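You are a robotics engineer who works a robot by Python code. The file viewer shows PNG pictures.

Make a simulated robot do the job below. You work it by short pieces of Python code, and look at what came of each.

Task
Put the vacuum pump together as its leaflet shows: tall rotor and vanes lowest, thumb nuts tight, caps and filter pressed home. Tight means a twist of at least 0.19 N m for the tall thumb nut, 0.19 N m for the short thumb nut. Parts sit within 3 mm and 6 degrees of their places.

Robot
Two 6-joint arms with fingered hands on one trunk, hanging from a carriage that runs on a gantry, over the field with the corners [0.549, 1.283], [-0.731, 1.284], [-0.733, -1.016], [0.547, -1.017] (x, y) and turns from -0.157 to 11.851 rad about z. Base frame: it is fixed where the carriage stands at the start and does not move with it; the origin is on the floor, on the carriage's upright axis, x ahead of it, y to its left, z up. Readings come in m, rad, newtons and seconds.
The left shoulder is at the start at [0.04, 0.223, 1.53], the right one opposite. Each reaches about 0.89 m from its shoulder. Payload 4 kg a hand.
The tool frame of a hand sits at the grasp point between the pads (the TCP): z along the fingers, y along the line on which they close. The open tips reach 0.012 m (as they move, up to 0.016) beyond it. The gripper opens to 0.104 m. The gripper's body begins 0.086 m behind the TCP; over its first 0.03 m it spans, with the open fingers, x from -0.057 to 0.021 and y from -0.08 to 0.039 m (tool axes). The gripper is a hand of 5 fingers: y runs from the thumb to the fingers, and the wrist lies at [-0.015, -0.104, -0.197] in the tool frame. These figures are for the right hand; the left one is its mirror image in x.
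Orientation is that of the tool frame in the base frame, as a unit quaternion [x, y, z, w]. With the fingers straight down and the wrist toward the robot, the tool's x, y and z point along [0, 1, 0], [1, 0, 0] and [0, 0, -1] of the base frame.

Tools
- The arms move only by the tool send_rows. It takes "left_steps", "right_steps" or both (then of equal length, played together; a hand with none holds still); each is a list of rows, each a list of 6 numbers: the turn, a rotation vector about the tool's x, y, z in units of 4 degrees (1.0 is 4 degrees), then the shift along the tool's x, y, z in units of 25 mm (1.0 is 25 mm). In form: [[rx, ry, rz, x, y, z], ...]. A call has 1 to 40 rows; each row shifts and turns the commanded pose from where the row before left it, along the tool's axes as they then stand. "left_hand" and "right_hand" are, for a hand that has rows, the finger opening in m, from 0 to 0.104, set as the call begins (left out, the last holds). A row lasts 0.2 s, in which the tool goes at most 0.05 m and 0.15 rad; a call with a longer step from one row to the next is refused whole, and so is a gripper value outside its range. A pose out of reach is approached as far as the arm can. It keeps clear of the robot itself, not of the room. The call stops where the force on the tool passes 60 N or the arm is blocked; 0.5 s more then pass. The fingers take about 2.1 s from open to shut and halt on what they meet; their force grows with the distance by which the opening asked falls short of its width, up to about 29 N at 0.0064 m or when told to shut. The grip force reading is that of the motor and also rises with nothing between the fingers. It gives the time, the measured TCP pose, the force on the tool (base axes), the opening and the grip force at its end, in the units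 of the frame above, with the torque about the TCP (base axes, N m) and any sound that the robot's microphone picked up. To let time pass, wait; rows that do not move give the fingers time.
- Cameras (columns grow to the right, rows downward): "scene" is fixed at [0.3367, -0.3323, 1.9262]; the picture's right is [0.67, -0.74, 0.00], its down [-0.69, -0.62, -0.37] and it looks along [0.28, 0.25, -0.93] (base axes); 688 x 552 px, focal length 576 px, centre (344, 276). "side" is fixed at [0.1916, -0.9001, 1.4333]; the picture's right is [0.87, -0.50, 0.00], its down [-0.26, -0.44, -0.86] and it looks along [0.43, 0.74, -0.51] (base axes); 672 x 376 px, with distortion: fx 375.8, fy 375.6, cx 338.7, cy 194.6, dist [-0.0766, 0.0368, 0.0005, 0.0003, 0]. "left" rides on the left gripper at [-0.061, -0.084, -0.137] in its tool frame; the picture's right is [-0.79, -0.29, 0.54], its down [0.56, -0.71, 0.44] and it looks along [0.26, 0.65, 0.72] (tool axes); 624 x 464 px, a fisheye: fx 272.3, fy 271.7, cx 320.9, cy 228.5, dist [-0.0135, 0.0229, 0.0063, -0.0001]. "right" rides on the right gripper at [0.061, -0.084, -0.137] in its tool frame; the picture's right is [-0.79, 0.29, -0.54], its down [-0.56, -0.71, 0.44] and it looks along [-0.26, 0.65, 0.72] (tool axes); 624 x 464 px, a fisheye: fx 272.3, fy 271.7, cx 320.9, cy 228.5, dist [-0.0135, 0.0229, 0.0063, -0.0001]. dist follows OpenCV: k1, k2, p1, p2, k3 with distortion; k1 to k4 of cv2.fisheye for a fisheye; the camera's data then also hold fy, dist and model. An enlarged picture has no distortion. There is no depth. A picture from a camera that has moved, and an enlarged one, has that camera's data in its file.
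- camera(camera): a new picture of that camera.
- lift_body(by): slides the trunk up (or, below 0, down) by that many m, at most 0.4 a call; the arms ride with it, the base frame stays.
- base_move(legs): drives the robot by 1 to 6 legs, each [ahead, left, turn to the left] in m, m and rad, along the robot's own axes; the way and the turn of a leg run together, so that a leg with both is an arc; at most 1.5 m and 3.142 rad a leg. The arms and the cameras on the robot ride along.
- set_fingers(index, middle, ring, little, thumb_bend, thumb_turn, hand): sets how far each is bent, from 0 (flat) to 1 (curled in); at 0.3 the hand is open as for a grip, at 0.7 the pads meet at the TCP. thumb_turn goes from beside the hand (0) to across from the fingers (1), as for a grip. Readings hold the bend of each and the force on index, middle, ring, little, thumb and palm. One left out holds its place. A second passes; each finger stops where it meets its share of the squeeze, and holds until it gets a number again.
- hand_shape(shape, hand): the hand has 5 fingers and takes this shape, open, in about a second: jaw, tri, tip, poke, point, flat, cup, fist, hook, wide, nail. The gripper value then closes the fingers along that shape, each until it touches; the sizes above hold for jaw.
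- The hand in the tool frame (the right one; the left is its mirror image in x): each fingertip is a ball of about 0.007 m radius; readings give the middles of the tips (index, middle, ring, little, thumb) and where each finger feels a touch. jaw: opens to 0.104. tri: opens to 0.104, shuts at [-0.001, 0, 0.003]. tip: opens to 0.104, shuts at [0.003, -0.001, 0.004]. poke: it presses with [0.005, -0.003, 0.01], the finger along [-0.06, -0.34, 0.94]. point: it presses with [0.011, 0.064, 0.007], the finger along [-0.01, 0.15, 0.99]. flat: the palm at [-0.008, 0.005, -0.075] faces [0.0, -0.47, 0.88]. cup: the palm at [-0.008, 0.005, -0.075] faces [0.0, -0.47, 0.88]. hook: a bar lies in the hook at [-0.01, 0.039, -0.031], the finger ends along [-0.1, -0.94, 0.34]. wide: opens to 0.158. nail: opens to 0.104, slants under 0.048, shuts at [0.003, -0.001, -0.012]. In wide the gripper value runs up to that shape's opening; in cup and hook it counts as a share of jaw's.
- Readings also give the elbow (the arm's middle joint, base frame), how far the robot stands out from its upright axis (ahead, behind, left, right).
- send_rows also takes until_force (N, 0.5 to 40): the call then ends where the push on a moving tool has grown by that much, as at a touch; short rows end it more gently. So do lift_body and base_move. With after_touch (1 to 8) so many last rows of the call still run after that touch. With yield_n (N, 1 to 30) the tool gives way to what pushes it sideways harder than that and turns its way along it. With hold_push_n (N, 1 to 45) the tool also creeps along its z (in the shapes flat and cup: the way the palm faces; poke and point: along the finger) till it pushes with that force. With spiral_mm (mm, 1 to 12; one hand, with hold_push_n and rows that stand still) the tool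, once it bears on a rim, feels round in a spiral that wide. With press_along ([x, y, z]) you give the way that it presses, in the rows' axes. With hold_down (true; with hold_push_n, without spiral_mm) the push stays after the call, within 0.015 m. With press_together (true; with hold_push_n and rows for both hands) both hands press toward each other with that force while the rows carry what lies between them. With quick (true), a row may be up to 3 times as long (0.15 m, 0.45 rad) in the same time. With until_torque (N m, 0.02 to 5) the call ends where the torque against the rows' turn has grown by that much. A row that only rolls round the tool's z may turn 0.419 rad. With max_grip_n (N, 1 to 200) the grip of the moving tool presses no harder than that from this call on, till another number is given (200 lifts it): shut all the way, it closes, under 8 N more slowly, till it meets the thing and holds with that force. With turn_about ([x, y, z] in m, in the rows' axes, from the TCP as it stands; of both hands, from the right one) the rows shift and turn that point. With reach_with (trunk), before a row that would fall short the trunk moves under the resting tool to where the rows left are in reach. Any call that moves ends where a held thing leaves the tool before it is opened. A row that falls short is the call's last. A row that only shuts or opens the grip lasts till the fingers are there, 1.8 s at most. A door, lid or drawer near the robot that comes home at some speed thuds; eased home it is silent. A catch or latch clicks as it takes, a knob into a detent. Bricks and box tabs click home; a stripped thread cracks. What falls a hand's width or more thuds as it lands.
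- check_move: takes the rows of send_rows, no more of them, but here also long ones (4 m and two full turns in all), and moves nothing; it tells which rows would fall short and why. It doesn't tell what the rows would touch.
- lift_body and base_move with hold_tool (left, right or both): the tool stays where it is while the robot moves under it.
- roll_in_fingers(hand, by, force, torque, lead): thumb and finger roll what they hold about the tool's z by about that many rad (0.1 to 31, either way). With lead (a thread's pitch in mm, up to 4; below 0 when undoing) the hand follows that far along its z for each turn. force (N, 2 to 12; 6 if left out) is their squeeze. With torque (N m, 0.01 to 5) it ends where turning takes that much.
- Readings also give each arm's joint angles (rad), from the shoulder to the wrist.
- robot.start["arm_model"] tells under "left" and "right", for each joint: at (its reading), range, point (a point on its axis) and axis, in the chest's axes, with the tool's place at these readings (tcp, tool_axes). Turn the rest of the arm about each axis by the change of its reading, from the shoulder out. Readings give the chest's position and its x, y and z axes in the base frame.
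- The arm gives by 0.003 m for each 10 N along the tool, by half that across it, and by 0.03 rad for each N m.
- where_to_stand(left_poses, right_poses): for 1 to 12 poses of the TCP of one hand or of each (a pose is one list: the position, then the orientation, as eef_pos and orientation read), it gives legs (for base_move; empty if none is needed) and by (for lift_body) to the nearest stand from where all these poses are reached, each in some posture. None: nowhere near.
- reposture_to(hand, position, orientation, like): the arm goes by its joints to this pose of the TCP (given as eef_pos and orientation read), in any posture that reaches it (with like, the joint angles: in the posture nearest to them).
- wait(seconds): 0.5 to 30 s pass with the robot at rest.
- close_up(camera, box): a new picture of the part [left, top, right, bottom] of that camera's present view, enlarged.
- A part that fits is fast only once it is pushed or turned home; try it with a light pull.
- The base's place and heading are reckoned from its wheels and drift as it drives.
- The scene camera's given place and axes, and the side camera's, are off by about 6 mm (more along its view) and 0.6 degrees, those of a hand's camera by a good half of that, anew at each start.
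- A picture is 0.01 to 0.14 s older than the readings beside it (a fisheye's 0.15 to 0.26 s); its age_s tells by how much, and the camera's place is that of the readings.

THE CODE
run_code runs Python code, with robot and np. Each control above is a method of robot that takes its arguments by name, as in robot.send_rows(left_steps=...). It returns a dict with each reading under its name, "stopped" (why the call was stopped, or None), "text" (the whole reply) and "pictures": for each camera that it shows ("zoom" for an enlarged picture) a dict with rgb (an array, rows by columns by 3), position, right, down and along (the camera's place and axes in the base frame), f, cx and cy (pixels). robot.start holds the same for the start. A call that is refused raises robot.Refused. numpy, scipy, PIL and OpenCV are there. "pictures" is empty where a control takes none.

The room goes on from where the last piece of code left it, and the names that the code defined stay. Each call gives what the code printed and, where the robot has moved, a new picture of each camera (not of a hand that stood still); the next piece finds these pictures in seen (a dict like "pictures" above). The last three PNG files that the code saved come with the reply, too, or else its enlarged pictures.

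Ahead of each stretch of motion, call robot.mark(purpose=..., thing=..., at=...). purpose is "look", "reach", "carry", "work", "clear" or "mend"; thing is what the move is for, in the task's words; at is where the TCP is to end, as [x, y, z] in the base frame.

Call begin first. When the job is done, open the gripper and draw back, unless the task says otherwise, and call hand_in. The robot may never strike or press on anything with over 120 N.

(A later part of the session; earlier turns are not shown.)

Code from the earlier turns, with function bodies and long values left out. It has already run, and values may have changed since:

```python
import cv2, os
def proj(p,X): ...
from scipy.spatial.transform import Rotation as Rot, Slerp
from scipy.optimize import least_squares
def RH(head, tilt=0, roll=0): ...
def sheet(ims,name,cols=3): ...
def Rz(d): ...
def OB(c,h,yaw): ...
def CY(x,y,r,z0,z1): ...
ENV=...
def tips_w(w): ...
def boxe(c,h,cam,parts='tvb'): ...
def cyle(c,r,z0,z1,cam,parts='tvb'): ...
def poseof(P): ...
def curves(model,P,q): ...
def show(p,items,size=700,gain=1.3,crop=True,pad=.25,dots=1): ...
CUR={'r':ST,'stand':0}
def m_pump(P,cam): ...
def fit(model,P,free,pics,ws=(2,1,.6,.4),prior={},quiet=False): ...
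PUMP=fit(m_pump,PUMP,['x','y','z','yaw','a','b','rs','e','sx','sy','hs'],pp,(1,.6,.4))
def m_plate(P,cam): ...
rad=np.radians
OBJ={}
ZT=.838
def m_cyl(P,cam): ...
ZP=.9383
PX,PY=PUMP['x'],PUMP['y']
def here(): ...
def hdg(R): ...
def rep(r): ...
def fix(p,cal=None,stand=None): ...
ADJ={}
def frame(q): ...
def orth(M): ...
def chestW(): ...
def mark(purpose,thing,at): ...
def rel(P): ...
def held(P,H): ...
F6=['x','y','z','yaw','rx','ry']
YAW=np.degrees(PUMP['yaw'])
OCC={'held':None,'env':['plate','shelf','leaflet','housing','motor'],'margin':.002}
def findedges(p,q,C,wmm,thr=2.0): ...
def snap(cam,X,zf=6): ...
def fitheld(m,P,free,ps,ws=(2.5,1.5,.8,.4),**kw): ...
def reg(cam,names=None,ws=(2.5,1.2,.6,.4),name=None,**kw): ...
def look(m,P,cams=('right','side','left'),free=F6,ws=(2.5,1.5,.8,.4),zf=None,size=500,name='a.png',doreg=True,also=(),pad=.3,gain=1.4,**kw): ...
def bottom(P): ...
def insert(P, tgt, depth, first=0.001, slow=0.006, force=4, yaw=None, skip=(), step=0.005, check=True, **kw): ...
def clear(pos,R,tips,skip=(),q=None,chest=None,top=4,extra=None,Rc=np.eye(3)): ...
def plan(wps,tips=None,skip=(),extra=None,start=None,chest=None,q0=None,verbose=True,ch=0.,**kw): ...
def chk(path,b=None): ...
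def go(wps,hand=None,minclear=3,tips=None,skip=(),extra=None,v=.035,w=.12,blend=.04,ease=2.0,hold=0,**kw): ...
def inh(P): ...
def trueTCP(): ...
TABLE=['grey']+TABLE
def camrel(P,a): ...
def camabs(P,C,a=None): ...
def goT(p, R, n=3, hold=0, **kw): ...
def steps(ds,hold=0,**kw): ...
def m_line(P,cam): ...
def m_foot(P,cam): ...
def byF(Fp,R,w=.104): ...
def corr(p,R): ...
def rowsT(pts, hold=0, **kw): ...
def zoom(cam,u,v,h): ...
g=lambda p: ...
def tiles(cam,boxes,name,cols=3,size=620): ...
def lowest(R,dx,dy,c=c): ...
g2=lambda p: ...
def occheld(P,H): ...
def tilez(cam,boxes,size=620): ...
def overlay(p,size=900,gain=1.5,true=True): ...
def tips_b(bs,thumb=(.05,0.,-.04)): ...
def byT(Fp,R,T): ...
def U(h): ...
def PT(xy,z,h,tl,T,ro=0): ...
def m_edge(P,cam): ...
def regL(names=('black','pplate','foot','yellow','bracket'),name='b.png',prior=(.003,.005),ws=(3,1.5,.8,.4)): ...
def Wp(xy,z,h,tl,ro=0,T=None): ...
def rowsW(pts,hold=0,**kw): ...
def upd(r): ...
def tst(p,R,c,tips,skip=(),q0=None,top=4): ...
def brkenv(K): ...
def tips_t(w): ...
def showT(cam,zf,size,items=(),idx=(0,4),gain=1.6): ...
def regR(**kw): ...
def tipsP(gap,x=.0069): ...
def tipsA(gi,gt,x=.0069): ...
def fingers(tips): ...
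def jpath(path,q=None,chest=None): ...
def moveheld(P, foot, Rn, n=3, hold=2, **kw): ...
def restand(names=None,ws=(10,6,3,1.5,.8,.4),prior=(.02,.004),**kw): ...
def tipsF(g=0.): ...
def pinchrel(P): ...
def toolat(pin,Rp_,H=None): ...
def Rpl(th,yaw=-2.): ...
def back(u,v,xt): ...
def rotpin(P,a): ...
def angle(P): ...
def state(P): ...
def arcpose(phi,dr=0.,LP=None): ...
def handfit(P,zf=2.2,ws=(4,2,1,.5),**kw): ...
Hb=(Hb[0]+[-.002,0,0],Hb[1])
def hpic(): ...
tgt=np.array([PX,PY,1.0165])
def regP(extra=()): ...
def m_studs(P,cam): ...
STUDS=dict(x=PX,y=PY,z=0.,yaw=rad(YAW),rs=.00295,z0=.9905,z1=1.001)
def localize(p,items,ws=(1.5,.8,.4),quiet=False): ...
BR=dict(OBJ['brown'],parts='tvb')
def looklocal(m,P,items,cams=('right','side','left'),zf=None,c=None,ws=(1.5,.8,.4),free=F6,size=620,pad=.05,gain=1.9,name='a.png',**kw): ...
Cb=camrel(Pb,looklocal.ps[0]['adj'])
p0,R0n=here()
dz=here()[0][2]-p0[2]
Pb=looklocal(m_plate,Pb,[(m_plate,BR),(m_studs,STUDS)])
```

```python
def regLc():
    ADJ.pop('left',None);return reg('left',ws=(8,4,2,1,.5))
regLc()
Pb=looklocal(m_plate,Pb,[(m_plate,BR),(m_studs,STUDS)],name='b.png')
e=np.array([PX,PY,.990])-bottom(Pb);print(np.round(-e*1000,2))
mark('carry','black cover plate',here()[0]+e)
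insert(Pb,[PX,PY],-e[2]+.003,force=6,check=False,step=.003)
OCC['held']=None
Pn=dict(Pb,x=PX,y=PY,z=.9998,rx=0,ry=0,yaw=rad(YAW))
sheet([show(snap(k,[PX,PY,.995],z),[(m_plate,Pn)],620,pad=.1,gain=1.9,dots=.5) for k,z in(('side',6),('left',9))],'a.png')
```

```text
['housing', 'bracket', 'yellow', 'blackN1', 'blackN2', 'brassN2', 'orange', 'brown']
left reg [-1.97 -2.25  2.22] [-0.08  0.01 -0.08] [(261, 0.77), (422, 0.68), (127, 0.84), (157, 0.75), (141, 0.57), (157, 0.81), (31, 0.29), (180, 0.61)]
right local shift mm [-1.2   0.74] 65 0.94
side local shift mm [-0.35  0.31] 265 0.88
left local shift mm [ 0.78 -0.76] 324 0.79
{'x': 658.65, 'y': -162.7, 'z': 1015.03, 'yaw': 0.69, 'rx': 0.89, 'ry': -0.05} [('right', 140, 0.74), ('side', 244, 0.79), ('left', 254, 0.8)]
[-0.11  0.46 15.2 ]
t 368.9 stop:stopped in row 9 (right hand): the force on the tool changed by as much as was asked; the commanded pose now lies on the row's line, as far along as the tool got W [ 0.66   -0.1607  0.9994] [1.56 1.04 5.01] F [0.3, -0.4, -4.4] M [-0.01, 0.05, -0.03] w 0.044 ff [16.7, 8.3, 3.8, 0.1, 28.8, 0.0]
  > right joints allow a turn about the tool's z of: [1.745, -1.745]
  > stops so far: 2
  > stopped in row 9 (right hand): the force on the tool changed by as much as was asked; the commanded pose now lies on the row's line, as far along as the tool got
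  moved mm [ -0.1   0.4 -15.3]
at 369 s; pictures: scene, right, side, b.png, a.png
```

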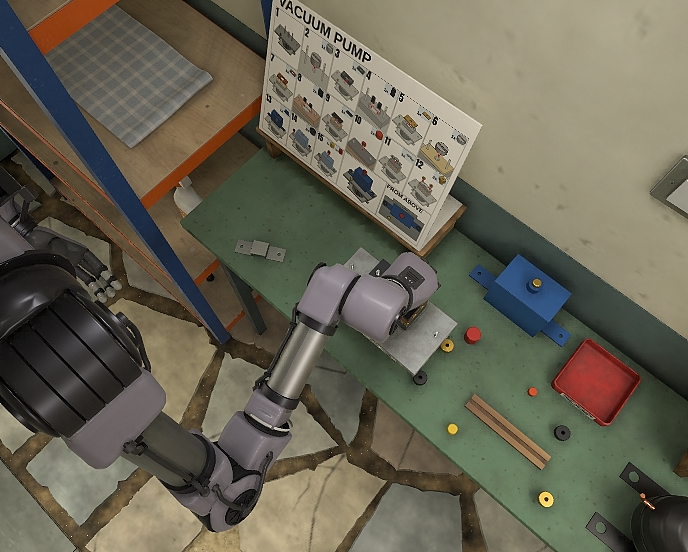

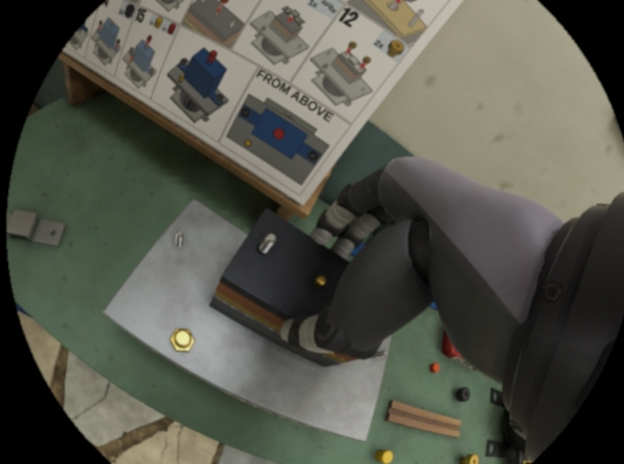

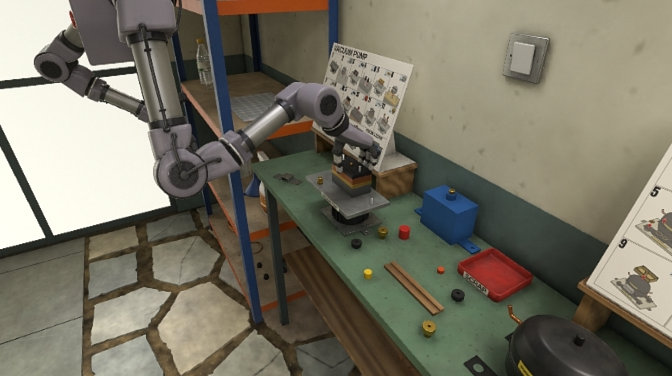

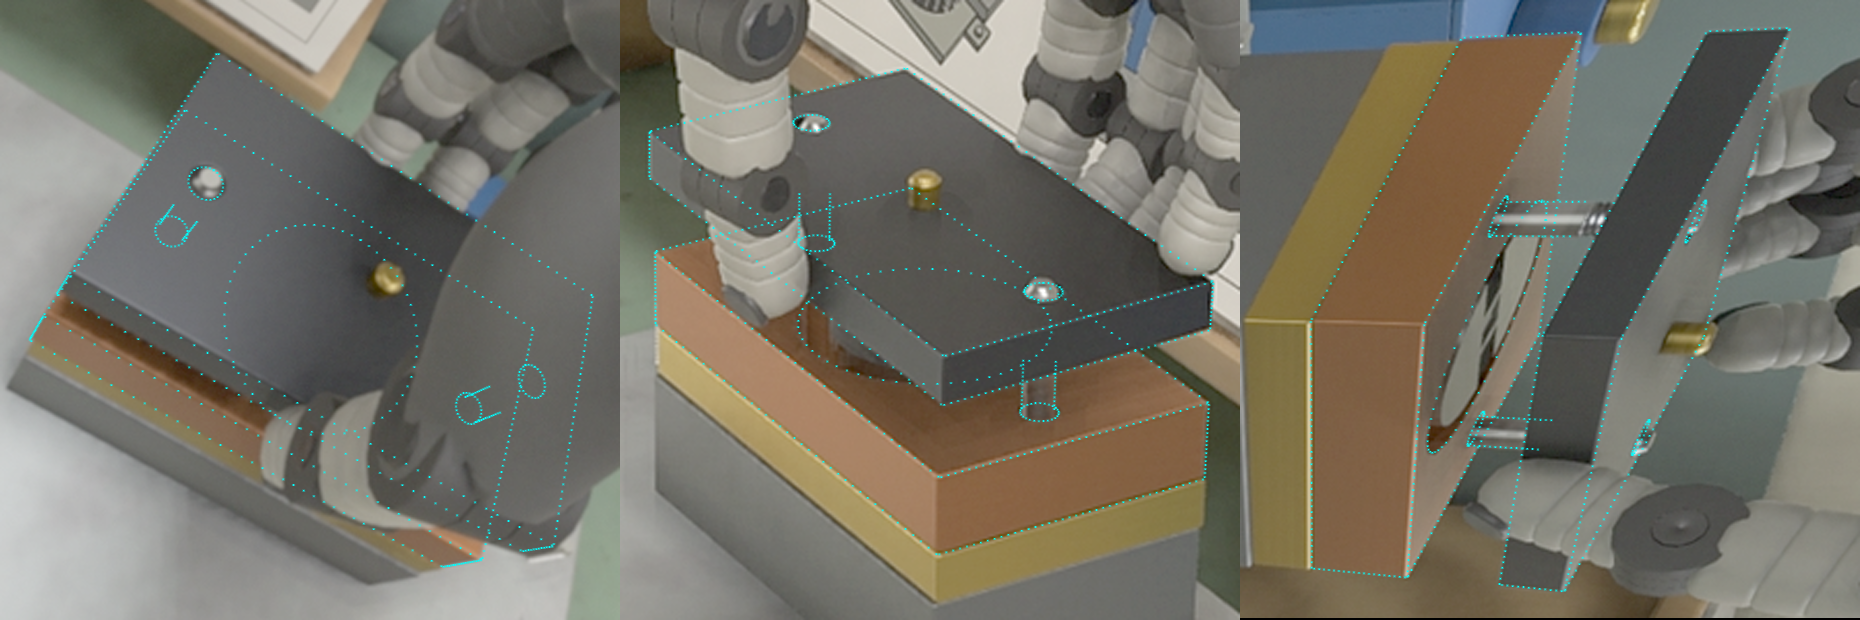

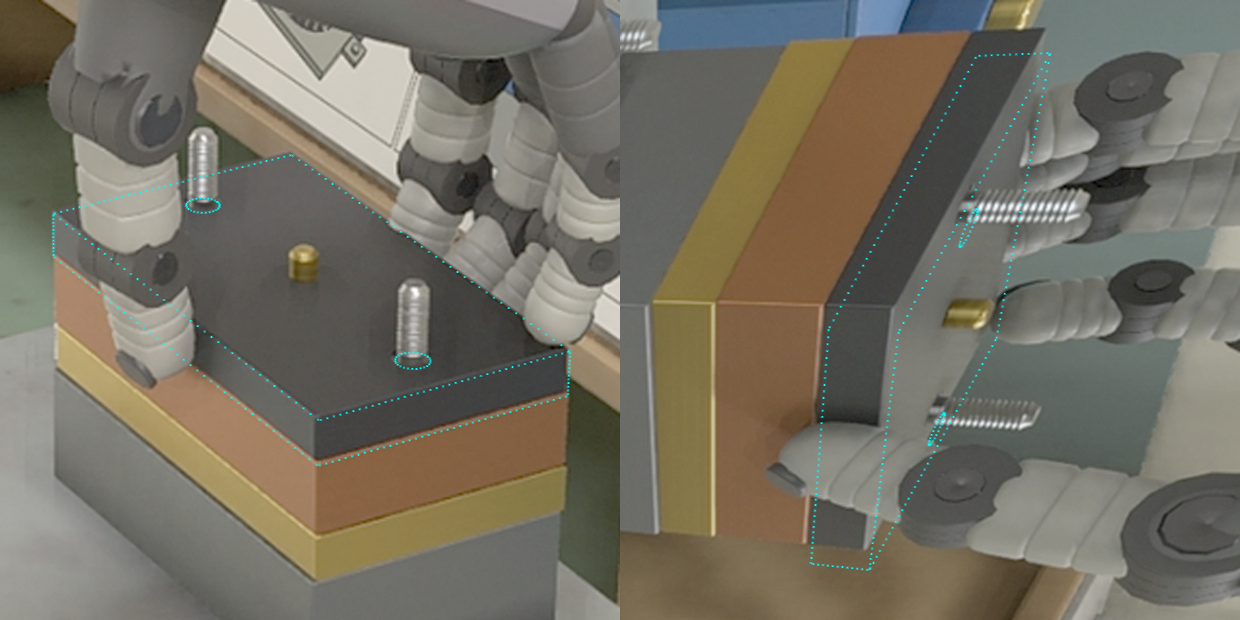

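```python
p0,R0n=here()
mark('clear','black cover plate',p0+[0,-.02,.06])
r=upd(robot.send_rows(right_steps=[[0.]*6]*2,right_hand=.08));rep(r)
ENV['stack']=OB([PX,PY,(ZP+.9998)/2],[.029,.052,(.9998-ZP)/2],YAW)
ENV['stub']=CY(PX,PY,.003,.9998,1.0065)
go([(p0+[0,0,.035],R0n),(np.array([.668,-.21,1.055]),RH(0,0,0))],tips=tips_w(.078),skip=('stack',),hold=0)
r=upd(robot.hand_shape(shape='nail',hand='right'));rep(r);print(r['right_fingertips'],r['right_bend'])
regP()
ps=[snap(k,[PX,PY,.995],z) for k,z in(('right',2.4),('side',6),('scene',6))]
Pn=fit(m_plate,Pn,['x','y','z','yaw'],[localize(p,[(m_plate,dict(BR,parts='vb'))]) for p in ps[:2]],ws=(1.5,.8,.4));OBJ['black']=Pn
sheet([show(p,[(m_plate,Pn)],620,pad=.1,gain=1.9,dots=.5) for p in ps],'a.png')
O=OBJ['orange'];po=poseof(O)[0]
sheet([show(snap(k,po,z),[(m_cyl,O)],500,pad=.6,dots=.5) for k,z in(('right',9),('side',6),('scene',6))],'b.png')
```

```text
t 370.7 stop:None W [ 0.66   -0.1607  0.9993] [1.56 1.04 5.01] F [0.8, -1.0, 0.2] M [-0.01, -0.01, -0.01] w 0.0803 ff [0.1, 0.1, 0.1, 0.0, 0.1, 0.0]
  > right joints allow a turn about the tool's z of: [1.745, -1.745]
  > stops so far: 2
5 rows ikerr 0.0000 margins [1.01 0.76 0.29 2.45 0.61 2.66] |j6|>1.32 qend [-0.1   0.57  2.21  0.42 -1.4   0.34] 
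   [(35.7, 'stub', 't', 0.0), (37.1, 'studR', 'l', 0.0), (43.2, 'studL', 'i', 0.0), (57.5, 'plate', 'm', 0.0), (60.0, 'inlet', 't', 0.0), (65.7, 'motor', 'm', 0.0)]
t 372.2 stop:None W [ 0.6682 -0.2092  1.0546] [-0.1  -0.24 -0.08] F [-0.2, 0.5, -0.1] M [0.0, 0.02, -0.01] w 0.0802 ff [0.1, 0.1, 0.0, 0.0, 0.0, 0.0]
  > right joints allow a turn about the tool's z of: [1.571, -1.745]
  > stops so far: 2
  miss mm [ 0.22  0.85 -0.4 ] deg [-0.08  0.24 -0.1 ]
t 373.1 stop:None W [ 0.668  -0.2092  1.0545] [-0.1  -0.24 -0.08] F [-0.1, -0.8, 0.1] M [0.02, 0.01, 0.0] w 0.104 ff [0.0, 0.0, 0.1, 0.1, 0.0, 0.0]
  > stops so far: 2
[[0.011, 0.0582, 0.0035], [-0.0102, -0.0044, -0.0453], [-0.026, -0.0081, -0.05], [-0.042, -0.0091, -0.0577], [-0.0001, -0.0592, 0.0021]] [0.3, 0.92, 0.92, 0.94, 0.33, 0.98]
['pplate', 'housing', 'red', 'yellow', 'blackN2', 'brassN2']
right reg [-2.67  0.44 -1.9 ] [-0.25 -0.34 -0.29] [(80, 0.57), (174, 0.83), (16, 0.5), (63, 0.38), (105, 0.52), (134, 0.52)]
right local shift mm [ 0.66 -0.04] 67 0.9
side local shift mm [-0.3  0.4] 118 0.99
{'x': 658.08, 'y': -163.56, 'z': 1000.88, 'yaw': -0.05} [('right', 79, 0.76), ('side', 265, 0.94)]
at 373 s; pictures: scene, right, side, a.png, b.png
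```

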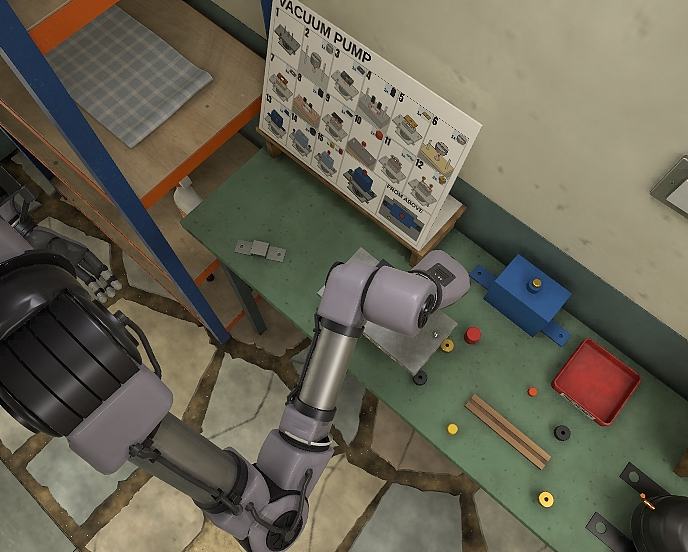

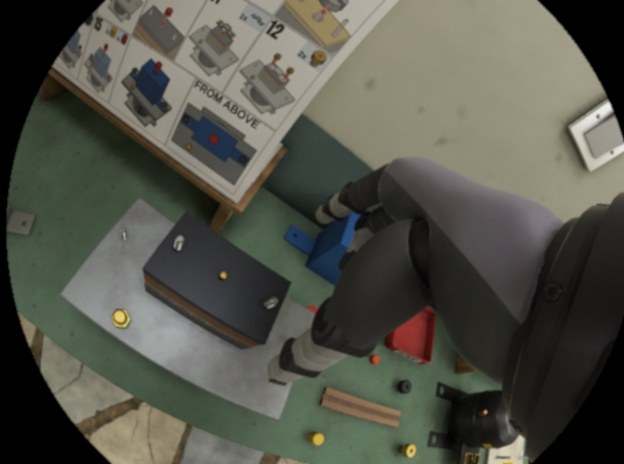

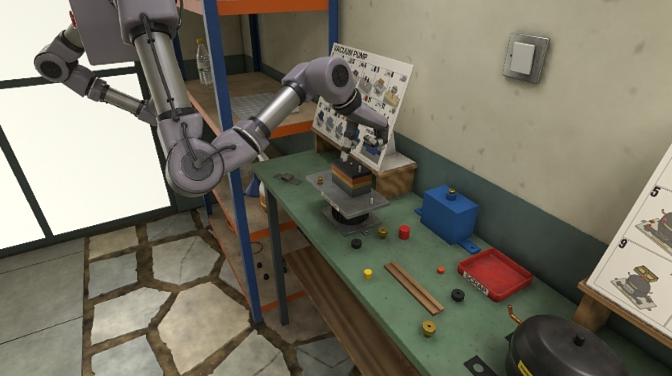

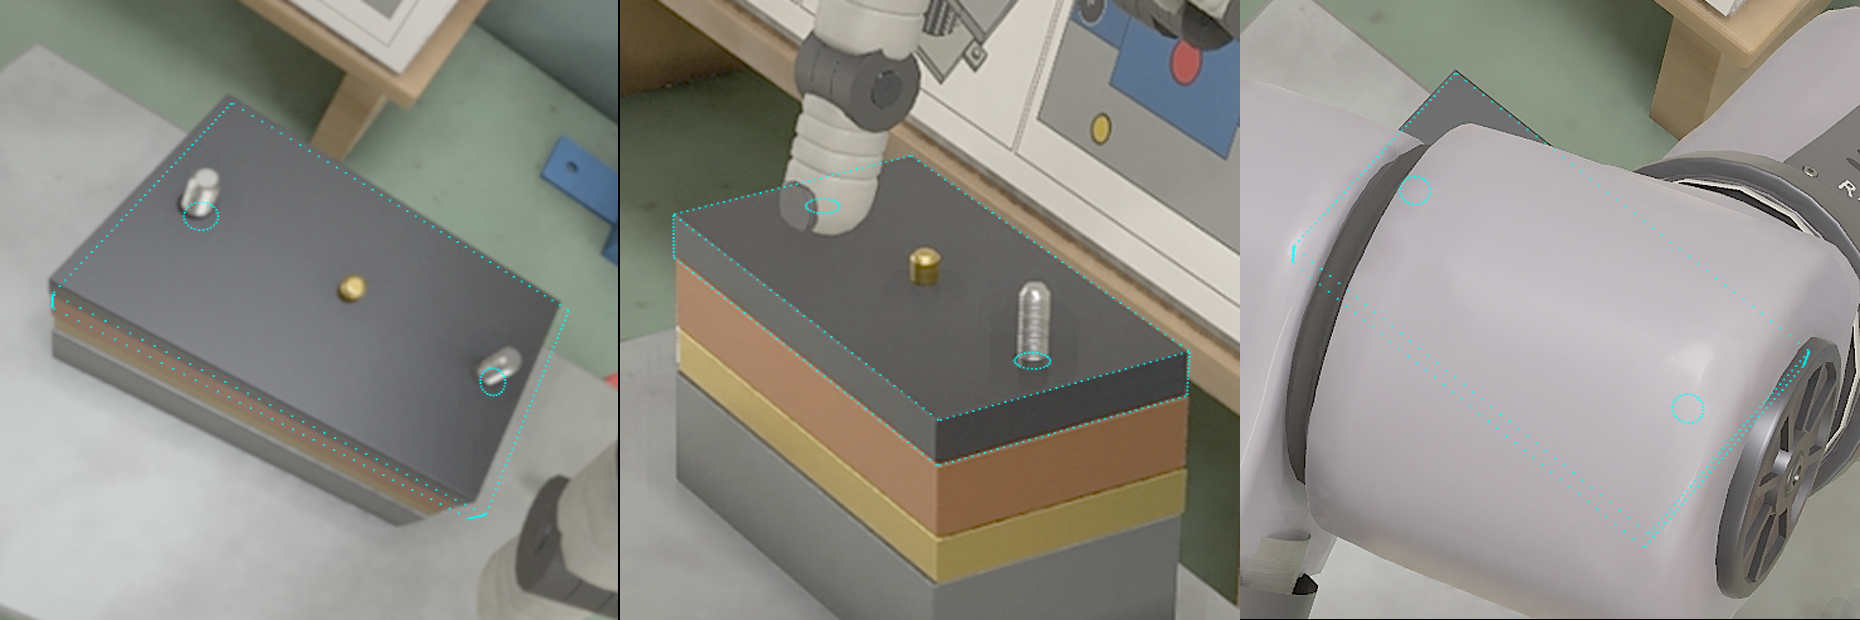

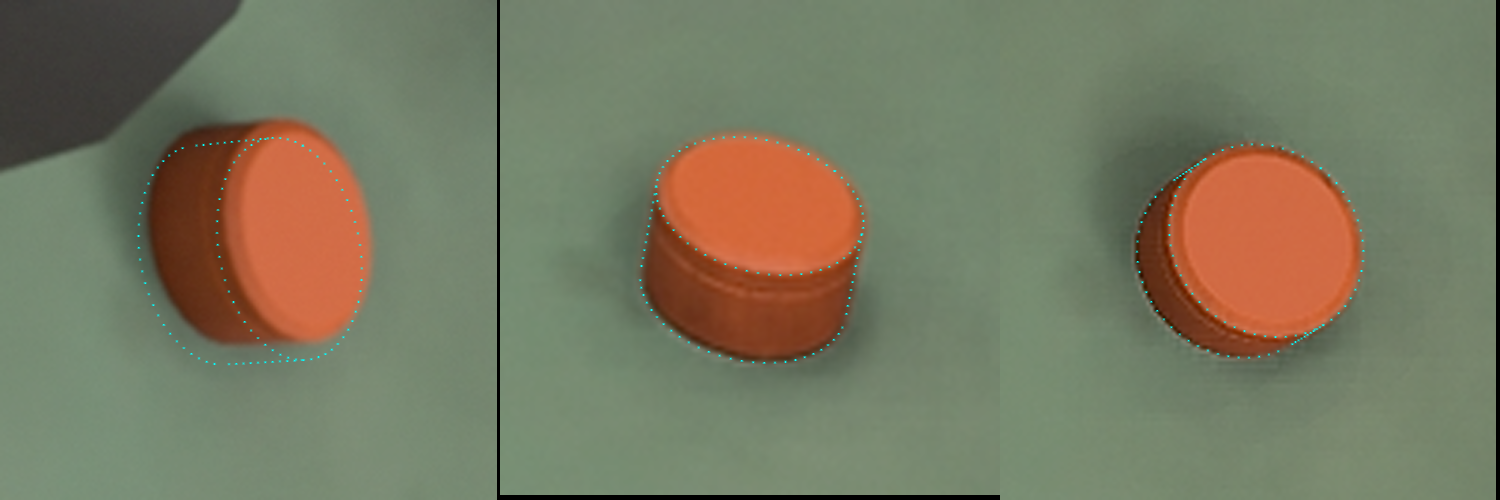

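```python
regP();ADJ.pop('right');reg('right',['pplate','housing','yellow','blackN2','brassN2','orange'],ws=(5,2.5,1.2,.6,.4))
ps=[snap(k,[PX,PY,.995],z) for k,z in(('right',2.4),('side',6))]
Pn=fit(m_plate,dict(Pn,z=1.),['x','y','z','yaw'],[localize(p,[(m_plate,dict(BR,parts='vb'))]) for p in ps[:2]],ws=(2,1,.5,.4));OBJ['black']=Pn
sheet([show(p,[(m_plate,Pn)],620,pad=.1,gain=1.9,dots=.5) for p in ps],'b.png')
TN=np.array(r['right_fingertips']);TN[0]=[.007,.021,-.006];TN[4]=[0,-.021,-.006]
Ro=RH(15,0,0);pre=np.array([O['x'],O['y'],ZT+.03])-Ro@[.003,0,-.006]
wps=[(np.array([.70,-.33,1.0]),RH(5,0,-6)),(pre+[0,.005,.04],Ro),(pre,Ro)]
path=plan(wps,tips=TN);print(chk(path));print(clear(pre-[0,0,.023],Ro,TN,skip=('table','orange')))
```

```text
['pplate', 'housing', 'yellow', 'blackN2', 'brassN2']
right reg [-1.08 -2.82  0.88] [0.24 0.26 0.27] [(112, 0.64), (255, 0.93), (126, 0.99), (156, 0.62), (153, 0.58)]
['pplate', 'housing', 'yellow', 'blackN2', 'brassN2']
right reg [-3.75 -2.28 -1.09] [-0.02 -0.08 -0.02] [(113, 0.62), (256, 0.93), (126, 0.99), (155, 0.7), (151, 0.58)]
right local shift mm [-0.58  0.75] 61 0.84
side local shift mm [-0.3  0.4] 118 0.99
{'x': 658.88, 'y': -162.37, 'z': 1000.08, 'yaw': -0.55} [('right', 273, 0.8), ('side', 267, 0.9)]
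12 rows ikerr 0.0024 margins [1.03 0.98 0.31 1.65 0.61 1.73] |j6|>0.90 qend [ 0.66  0.68  0.37  1.22 -0.9  -1.27] 
   [(17.9, 'orange', 't', 0.98), (23.0, 'table', 'i', 0.98), (24.1, 'tray', 'i', 0.98), (34.8, 'studR', 't', 0.04), (43.6, 'stack', 'i', 0.1), (46.7, 'housing', 'i', 0.82)]
right hand would fall short: row 12 (row 12: the arm is stretched; short by 0.006 m and 0.0 rad; the last pose is in reach with the trunk moved by -0.15 m; with reach_with the robot looks for a place from which the rows are in reach)
[(7.7, 'tray', 'm'), (36.6, 'rail', 't'), (38.2, 'blackN2', 'l'), (52.7, 'housing', 'i')]
at 373 s; pictures: scene, side, b.png
```

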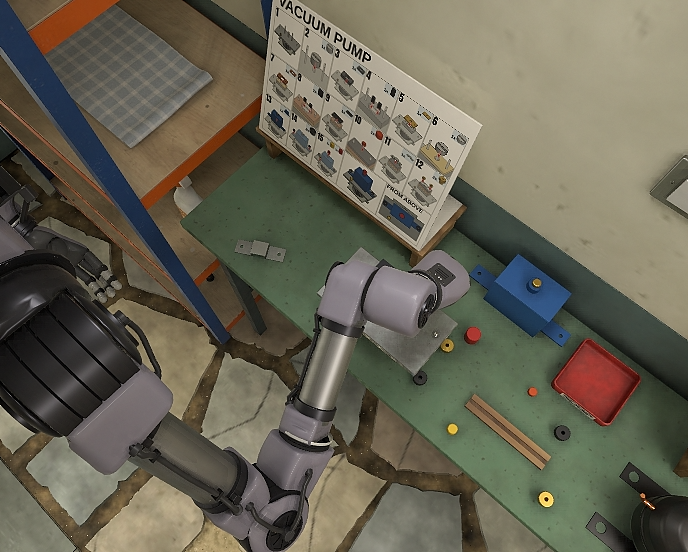

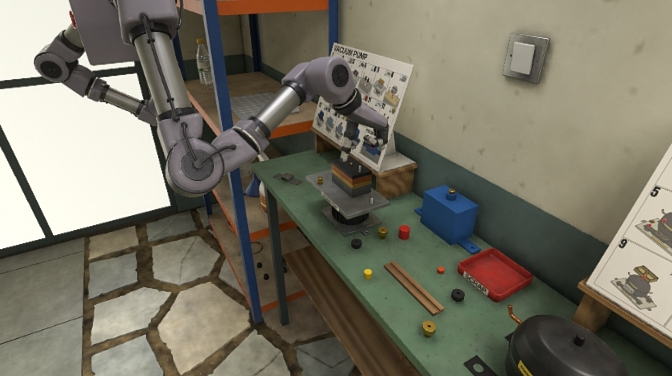

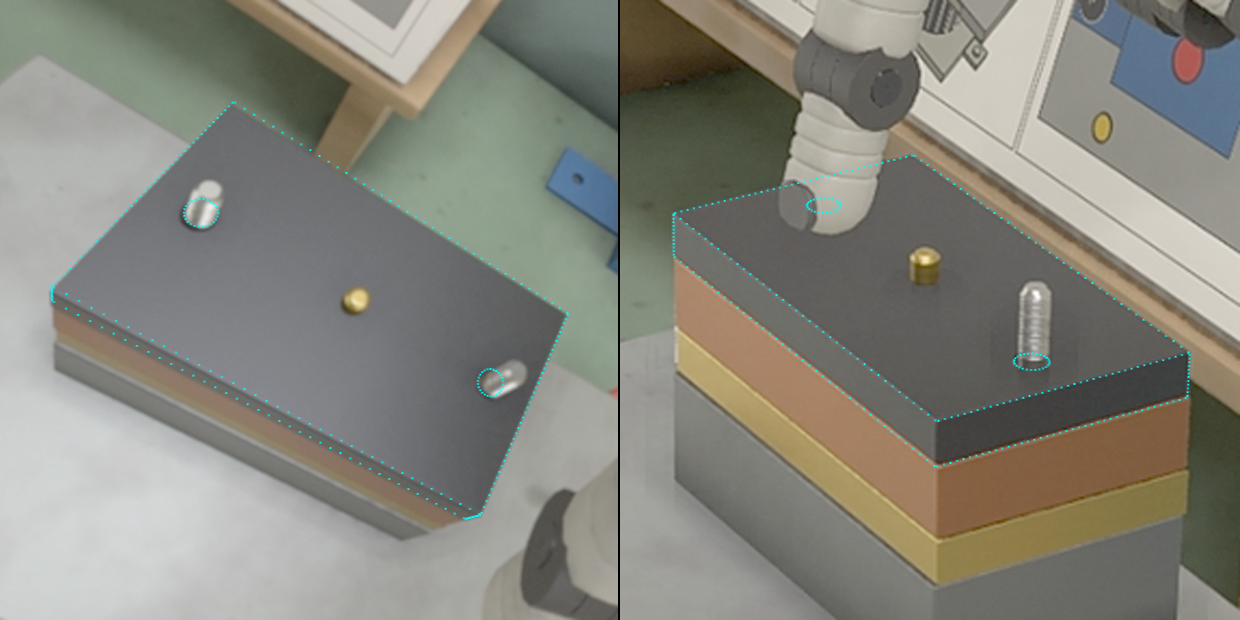

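```python
c,Rc=chestW();print(c)
for hd in(10,5,0,-5,-10,-20,-40,-60,-75,-90):
    Ro=RH(hd,0,0);pz=np.array([O['x'],O['y'],ZT+.008])-Ro@[.003,0,-.006]
    print(hd,tst(pz,Ro,c,TN,skip=('table','orange'),q0=np.array([.4,.6,0,.8,.5,-.7,-.3]),top=3))
def m_tray(P,cam): return boxe([0,0,-P['h']/2],[P['hw'],P['hl'],P['h']/2],cam,'tv')
g_=np.mgrid[.70:.92:.002,-.62:-.40:.002].reshape(2,-1).T
for z in(.845,.855,.862,.87):
    d=ENV['tray'](np.c_[g_,np.full(len(g_),z)]);ins=g_[d<=0];print(z,(ins.min(0),ins.max(0)) if len(ins) else None)
sheet([cv2.resize(snap(k,[.76,-.47,.85],z)['rgb'],None,fx=1.3,fy=1.3,interpolation=cv2.INTER_CUBIC) for k,z in(('side',6),('scene',5))],'a.png')
```

```text
[0.2275 0.1563 1.4219]
10 (np.float64(0.0062), array([ 0.63,  0.65,  0.36,  1.21, -0.8 , -1.21]), [(7.3, 'tray', 'm'), (36.2, 'blackN2', 'l'), (36.2, 'rail', 't')])
5 (np.float64(0.0009), array([ 0.63,  0.64,  0.36,  1.19, -0.76, -1.12]), [(6.7, 'tray', 'm'), (34.0, 'blackN2', 'l'), (35.6, 'rail', 't')])
0 (np.float64(0.0), array([ 0.48,  0.64,  0.6 ,  1.09, -0.73, -0.83]), [(6.9, 'tray', 'm'), (32.2, 'blackN2', 'l'), (35.3, 'rail', 't')])
-5 (np.float64(0.0), array([ 0.41,  0.63,  0.71,  0.98, -0.69, -0.63]), [(6.7, 'tray', 'i'), (30.9, 'blackN2', 'l'), (35.2, 'rail', 't')])
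-10 (np.float64(0.0), array([ 0.36,  0.62,  0.77,  0.87, -0.66, -0.44]), [(3.5, 'tray', 'i'), (30.1, 'blackN2', 'l'), (35.4, 'rail', 't')])
-20 (np.float64(0.0), array([ 0.31,  0.58,  0.84,  0.63, -0.62, -0.07]), [(-1.7, 'tray', 'i'), (29.9, 'blackN2', 'l'), (36.5, 'rail', 't')])
-40 (np.float64(0.0), array([ 0.29,  0.51,  0.85,  0.17, -0.65,  0.57]), [(1.5, 'tray', 'i'), (28.3, 'blackN2', 'l'), (41.4, 'rail', 't')])
-60 (np.float64(0.0), array([ 0.35,  0.45,  0.78, -0.14, -0.77,  1.05]), [(10.0, 'tray', 'i'), (29.4, 'blackN2', 'r'), (31.7, 'sR', 'arm')])
-75 (np.float64(0.0), array([ 0.44,  0.41,  0.66, -0.28, -0.88,  1.33]), [(18.7, 'tray', 'i'), (23.0, 'sR', 'arm'), (25.6, 'plate', 'arm')])
-90 (np.float64(0.0), array([ 0.58,  0.38,  0.43, -0.39, -0.95,  1.59]), [(21.4, 'plate', 'arm'), (24.1, 'sR', 'arm'), (28.7, 'tray', 'i')])
0.845 (array([ 0.766, -0.598]), array([ 0.894, -0.47 ]))
0.855 (array([ 0.766, -0.598]), array([ 0.894, -0.47 ]))
0.862 (array([ 0.766, -0.598]), array([ 0.894, -0.47 ]))
0.87 None
at 373 s; pictures: a.png
```

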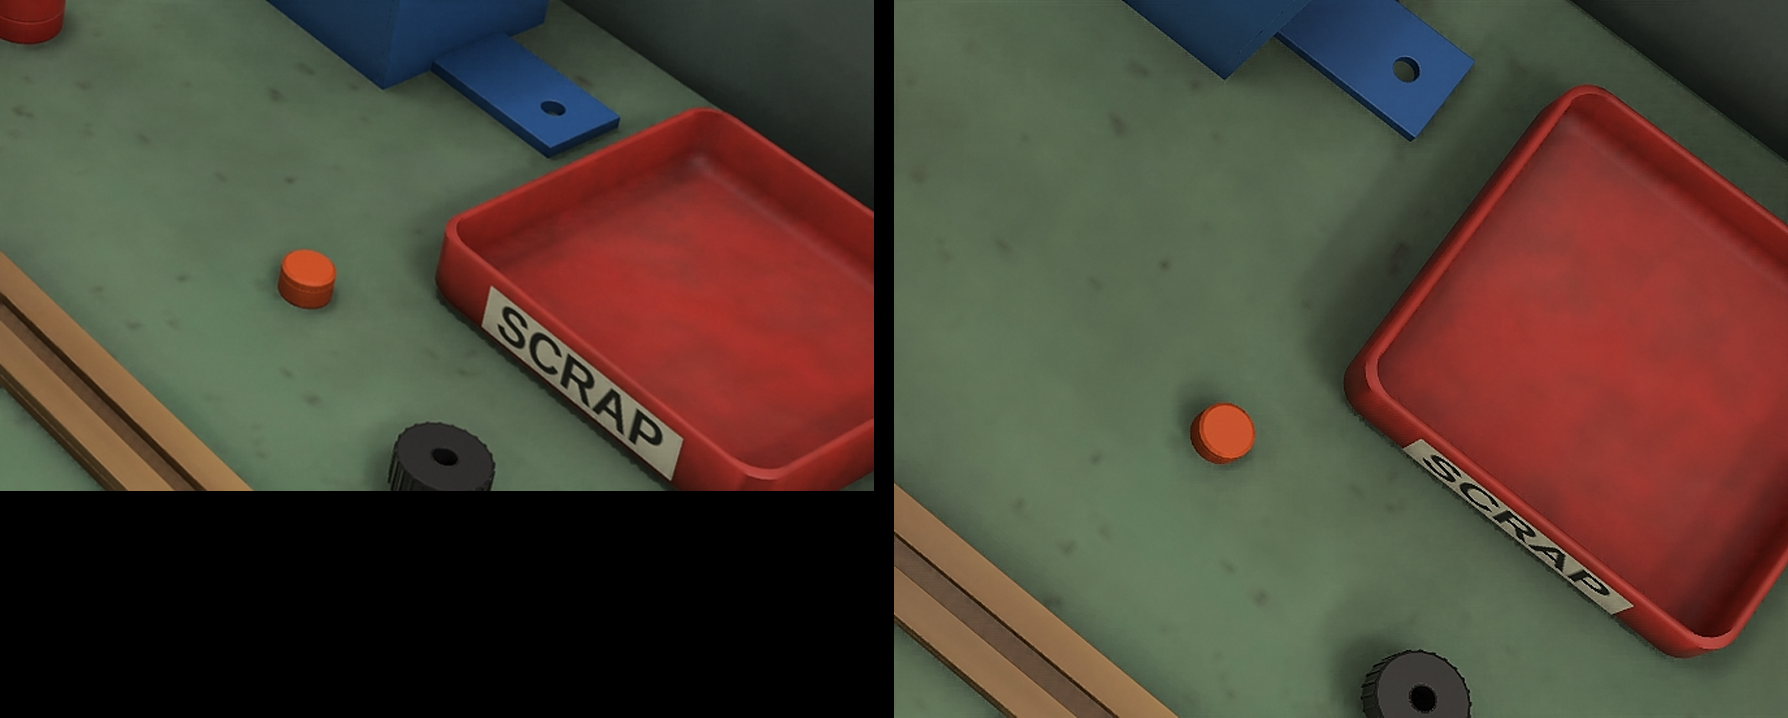

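```python
Ro=RH(-2,0,0);pre=np.array([O['x'],O['y'],ZT+.03])-Ro@[.003,0,-.006]
wps=[(np.array([.70,-.33,1.0]),RH(-2,0,-6)),(pre+[0,.005,.04],Ro),(pre,Ro)]
mark('reach','orange filter',pre)
go(wps,hand=.028,tips=TN,hold=2)
TN=np.array(CUR['r']['right_fingertips']);print(TN,CUR['r']['right_bend'])
reg('right',['pplate','housing','red','yellow','blackN1','brassN1','blackN2','brassN2','orange'],ws=(5,2.5,1.2,.6,.4),name='b.png')
pt,Rt=trueTCP();print(np.round((pt-pre)*1000,1),hdg(Rt),TN[[0,4]]@Rt.T+pt)
sheet([showT('side',6,700,[(m_cyl,O)]),showT('right',3.5,700,[(m_cyl,O)])],'a.png')
sheet([overlay(snap('side',pt+[0,0,.01],6),1300)],'c.png')
```

```text
12 rows ikerr 0.0000 margins [1.04 0.98 0.31 1.87 0.61 2.41] |j6|>0.75 qend [ 0.35  0.67  0.84  1.   -0.75 -0.59] 
   [(16.8, 'tray', 'i', 0.98), (17.9, 'orange', 't', 0.98), (23.0, 'table', 'i', 0.98), (34.7, 'studR', 't', 0.04), (43.8, 'stack', 'i', 0.1), (47.3, 'rail', 't', 0.98)]
t 376.0 stop:None W [ 0.7223 -0.4609  0.8636] [-1.88  0.16  0.33] F [-0.3, 0.0, 0.0] M [0.0, -0.01, -0.02] w 0.0279 ff [0.1, 0.1, 0.0, 0.1, 0.0, 0.1]
  > right joints allow a turn about the tool's z of: [1.745, -0.175]
  > stops so far: 2
  miss mm [-0.06 -0.33  1.6 ] deg [ 0.32 -0.17  0.12]
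[[ 0.0082  0.0197 -0.0123]
 [-0.0099 -0.0038 -0.0468]
 [-0.0261 -0.0075 -0.0544]
 [-0.0426 -0.0106 -0.0619]
 [ 0.0018 -0.022  -0.0128]] [0.71, 0.93, 0.95, 0.96, 0.5, 1.0]
['housing', 'red', 'brassN1', 'blackN2', 'orange']
right reg [-2.41 -2.35 -1.45] [-0.06  0.01 -0.01] [(567, 0.93), (168, 0.92), (148, 0.47), (94, 0.79), (85, 0.96)]
[-2.3 -1.8 -0.8] [-1.8983  0.1494  0.2699] [[ 0.7399 -0.4549  0.8736]
 [ 0.698  -0.4599  0.874 ]]
at 376 s; pictures: scene, right, side, b.png, a.png, c.png
```

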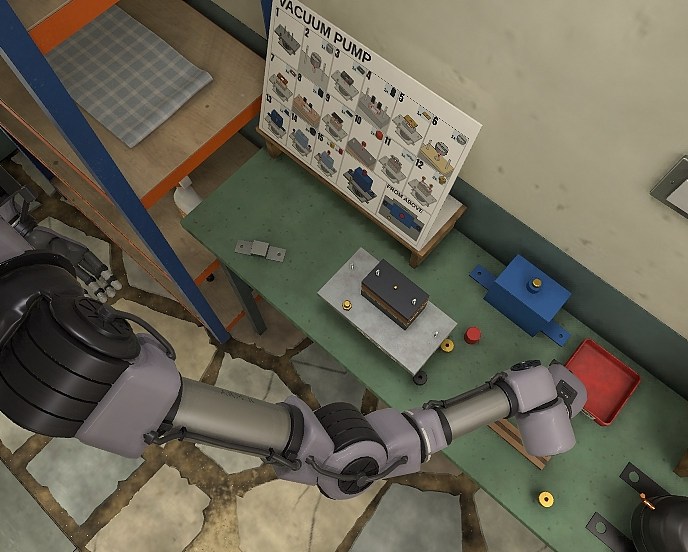

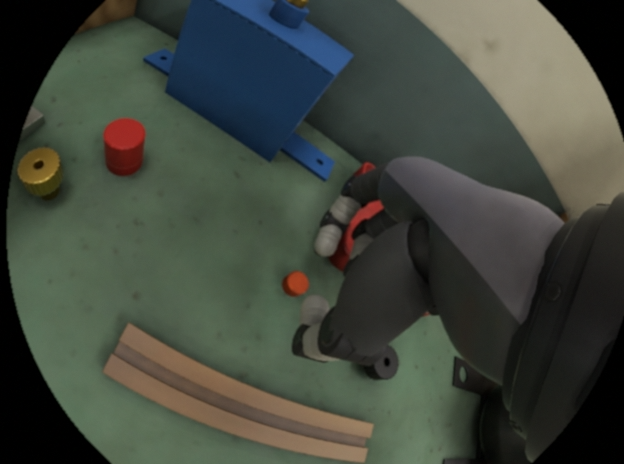

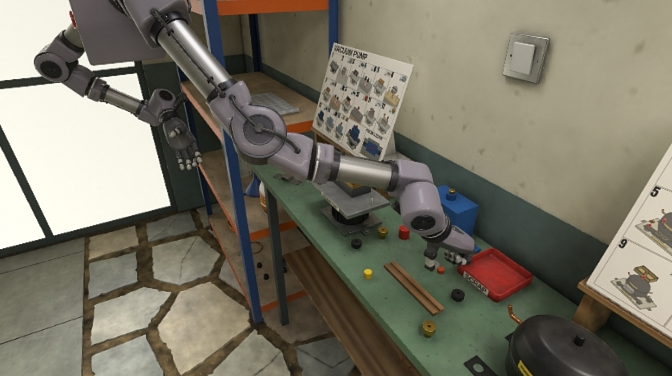

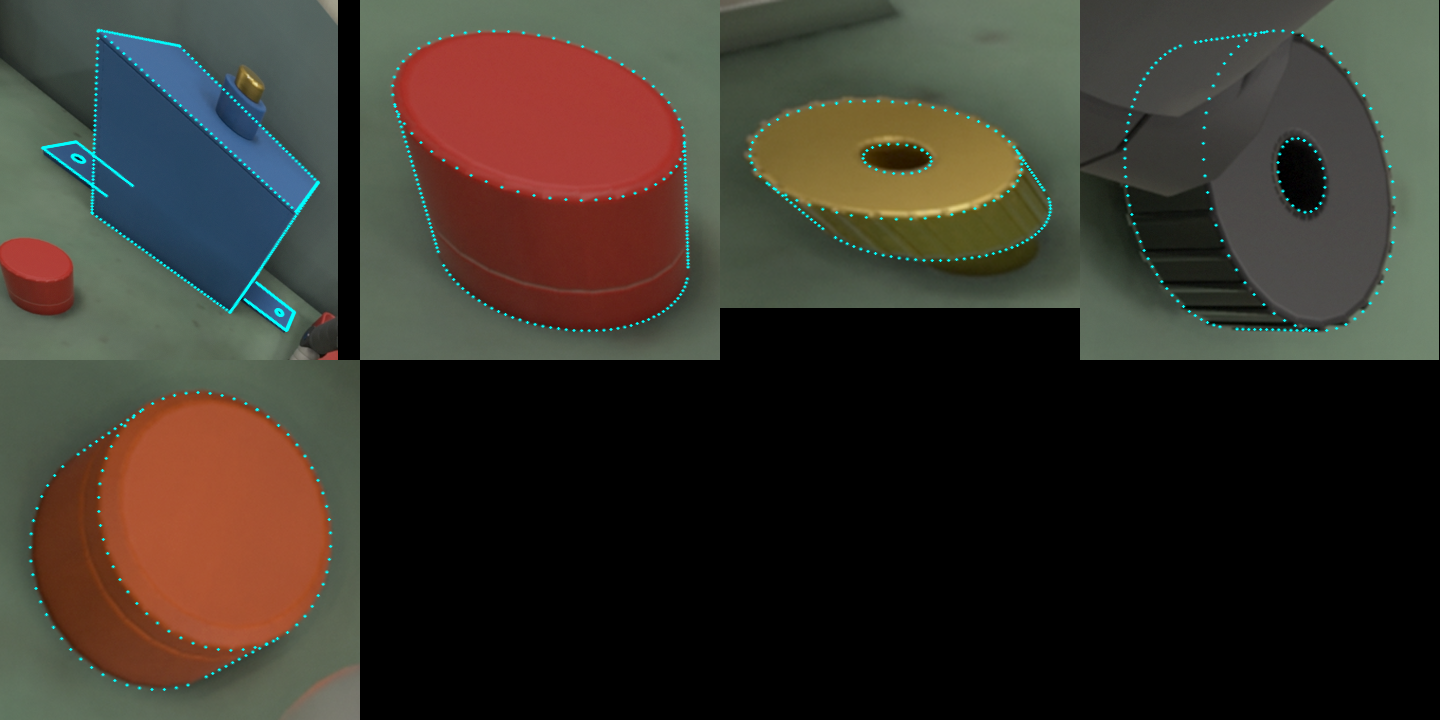

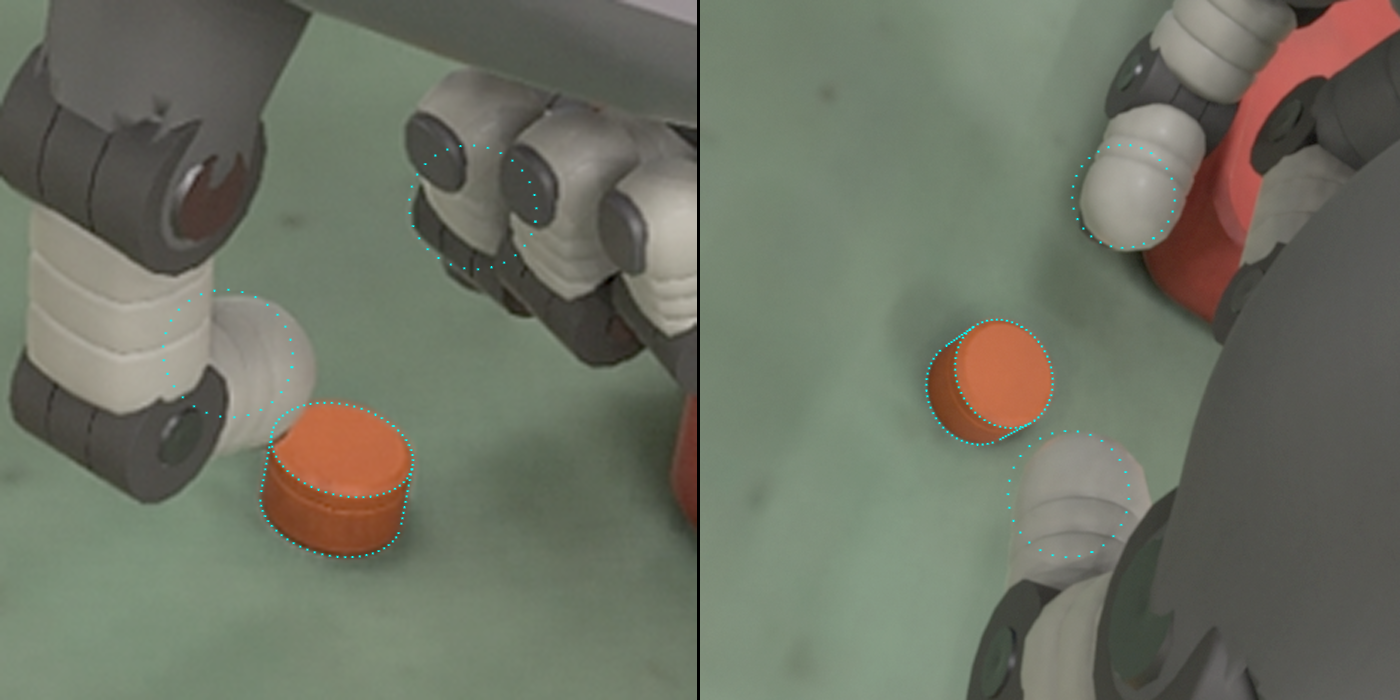

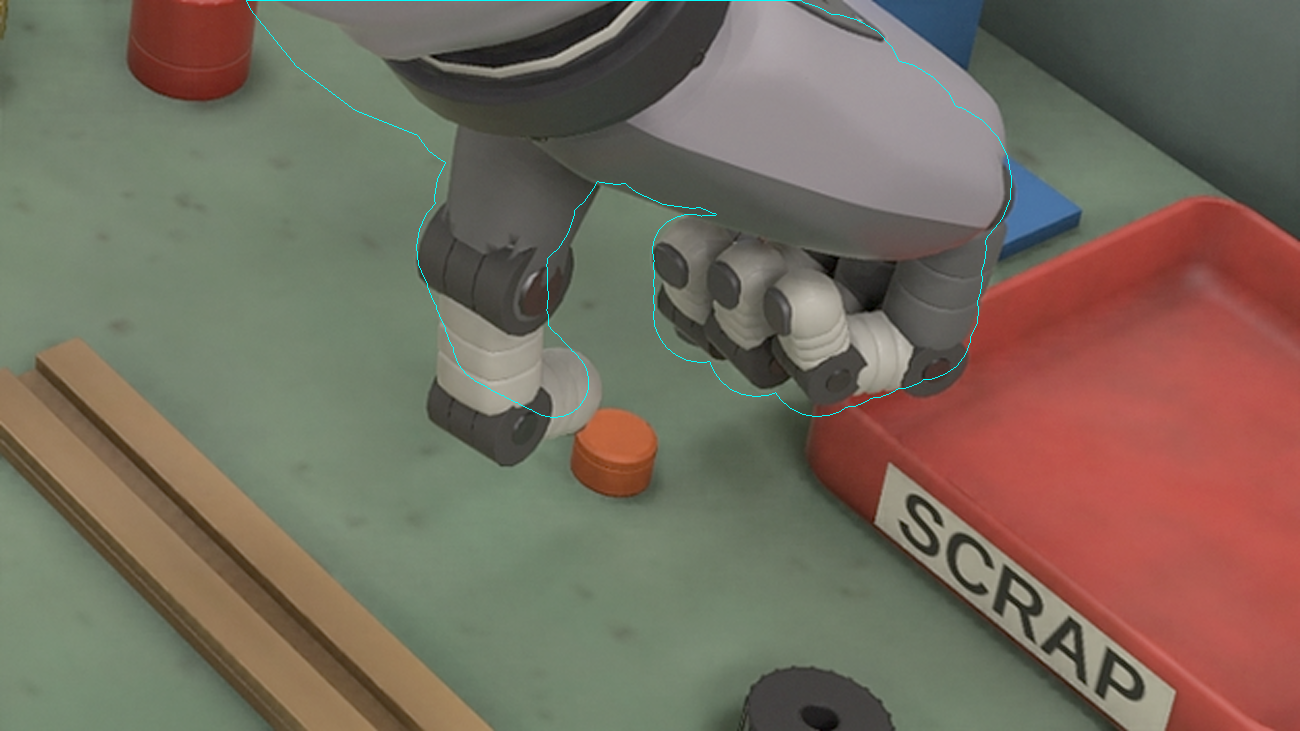

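```python
PINN=np.array([.0045,-.0007,-.0125]);pg=np.array([O['x'],O['y'],ZT+.0115])-Ro@PINN
mark('reach','orange filter',pg)
goT(pg,Ro,n=4,hold=2,until_force=3)
LM=['pplate','housing','red','yellow','blackN1','brassN1','blackN2','brassN2']
reg('right',LM+['orange'],ws=(3,1.2,.6,.4))
pt,Rt=trueTCP();print(np.round((pt-pg)*1000,1),hdg(Rt),TN[[0,4]]@Rt.T+pt-[O['x'],O['y'],ZT])
sheet([cv2.resize(snap('side',po,6)['rgb'],None,fx=1.5,fy=1.5,interpolation=cv2.INTER_CUBIC),showT('right',3.5,600,[(m_cyl,O)])],'a.png')
```

```text
t 377.7 stop:stopped in row 5 (right hand): the force on the tool changed by as much as was asked; the commanded pose now lies on the row's line, as far along as the tool got W [ 0.7263 -0.4621  0.8426] [-2.05  0.24 -0.08] F [-0.6, 0.2, 1.2] M [-0.03, -0.08, 0.02] w 0.0285 ff [0.0, 1.7, 0.0, 0.1, 0.0, 0.0]
  > right joints allow a turn about the tool's z of: [1.571, 0.0]
  > stops so far: 2
  > stopped in row 5 (right hand): the force on the tool changed by as much as was asked; the commanded pose now lies on the row's line, as far along as the tool got
['housing', 'red', 'blackN2', 'orange']
right reg [-2.09 -0.31 -0.7 ] [-0.1  -0.01 -0.11] [(514, 0.91), (170, 0.96), (150, 0.81), (75, 0.99)]
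[-0.2 -1.6  4.3] [-2.15    0.2586 -0.1801] [[ 0.0203  0.0014  0.0157]
 [-0.0217 -0.0034  0.016 ]]
at 378 s; pictures: scene, right, side
```

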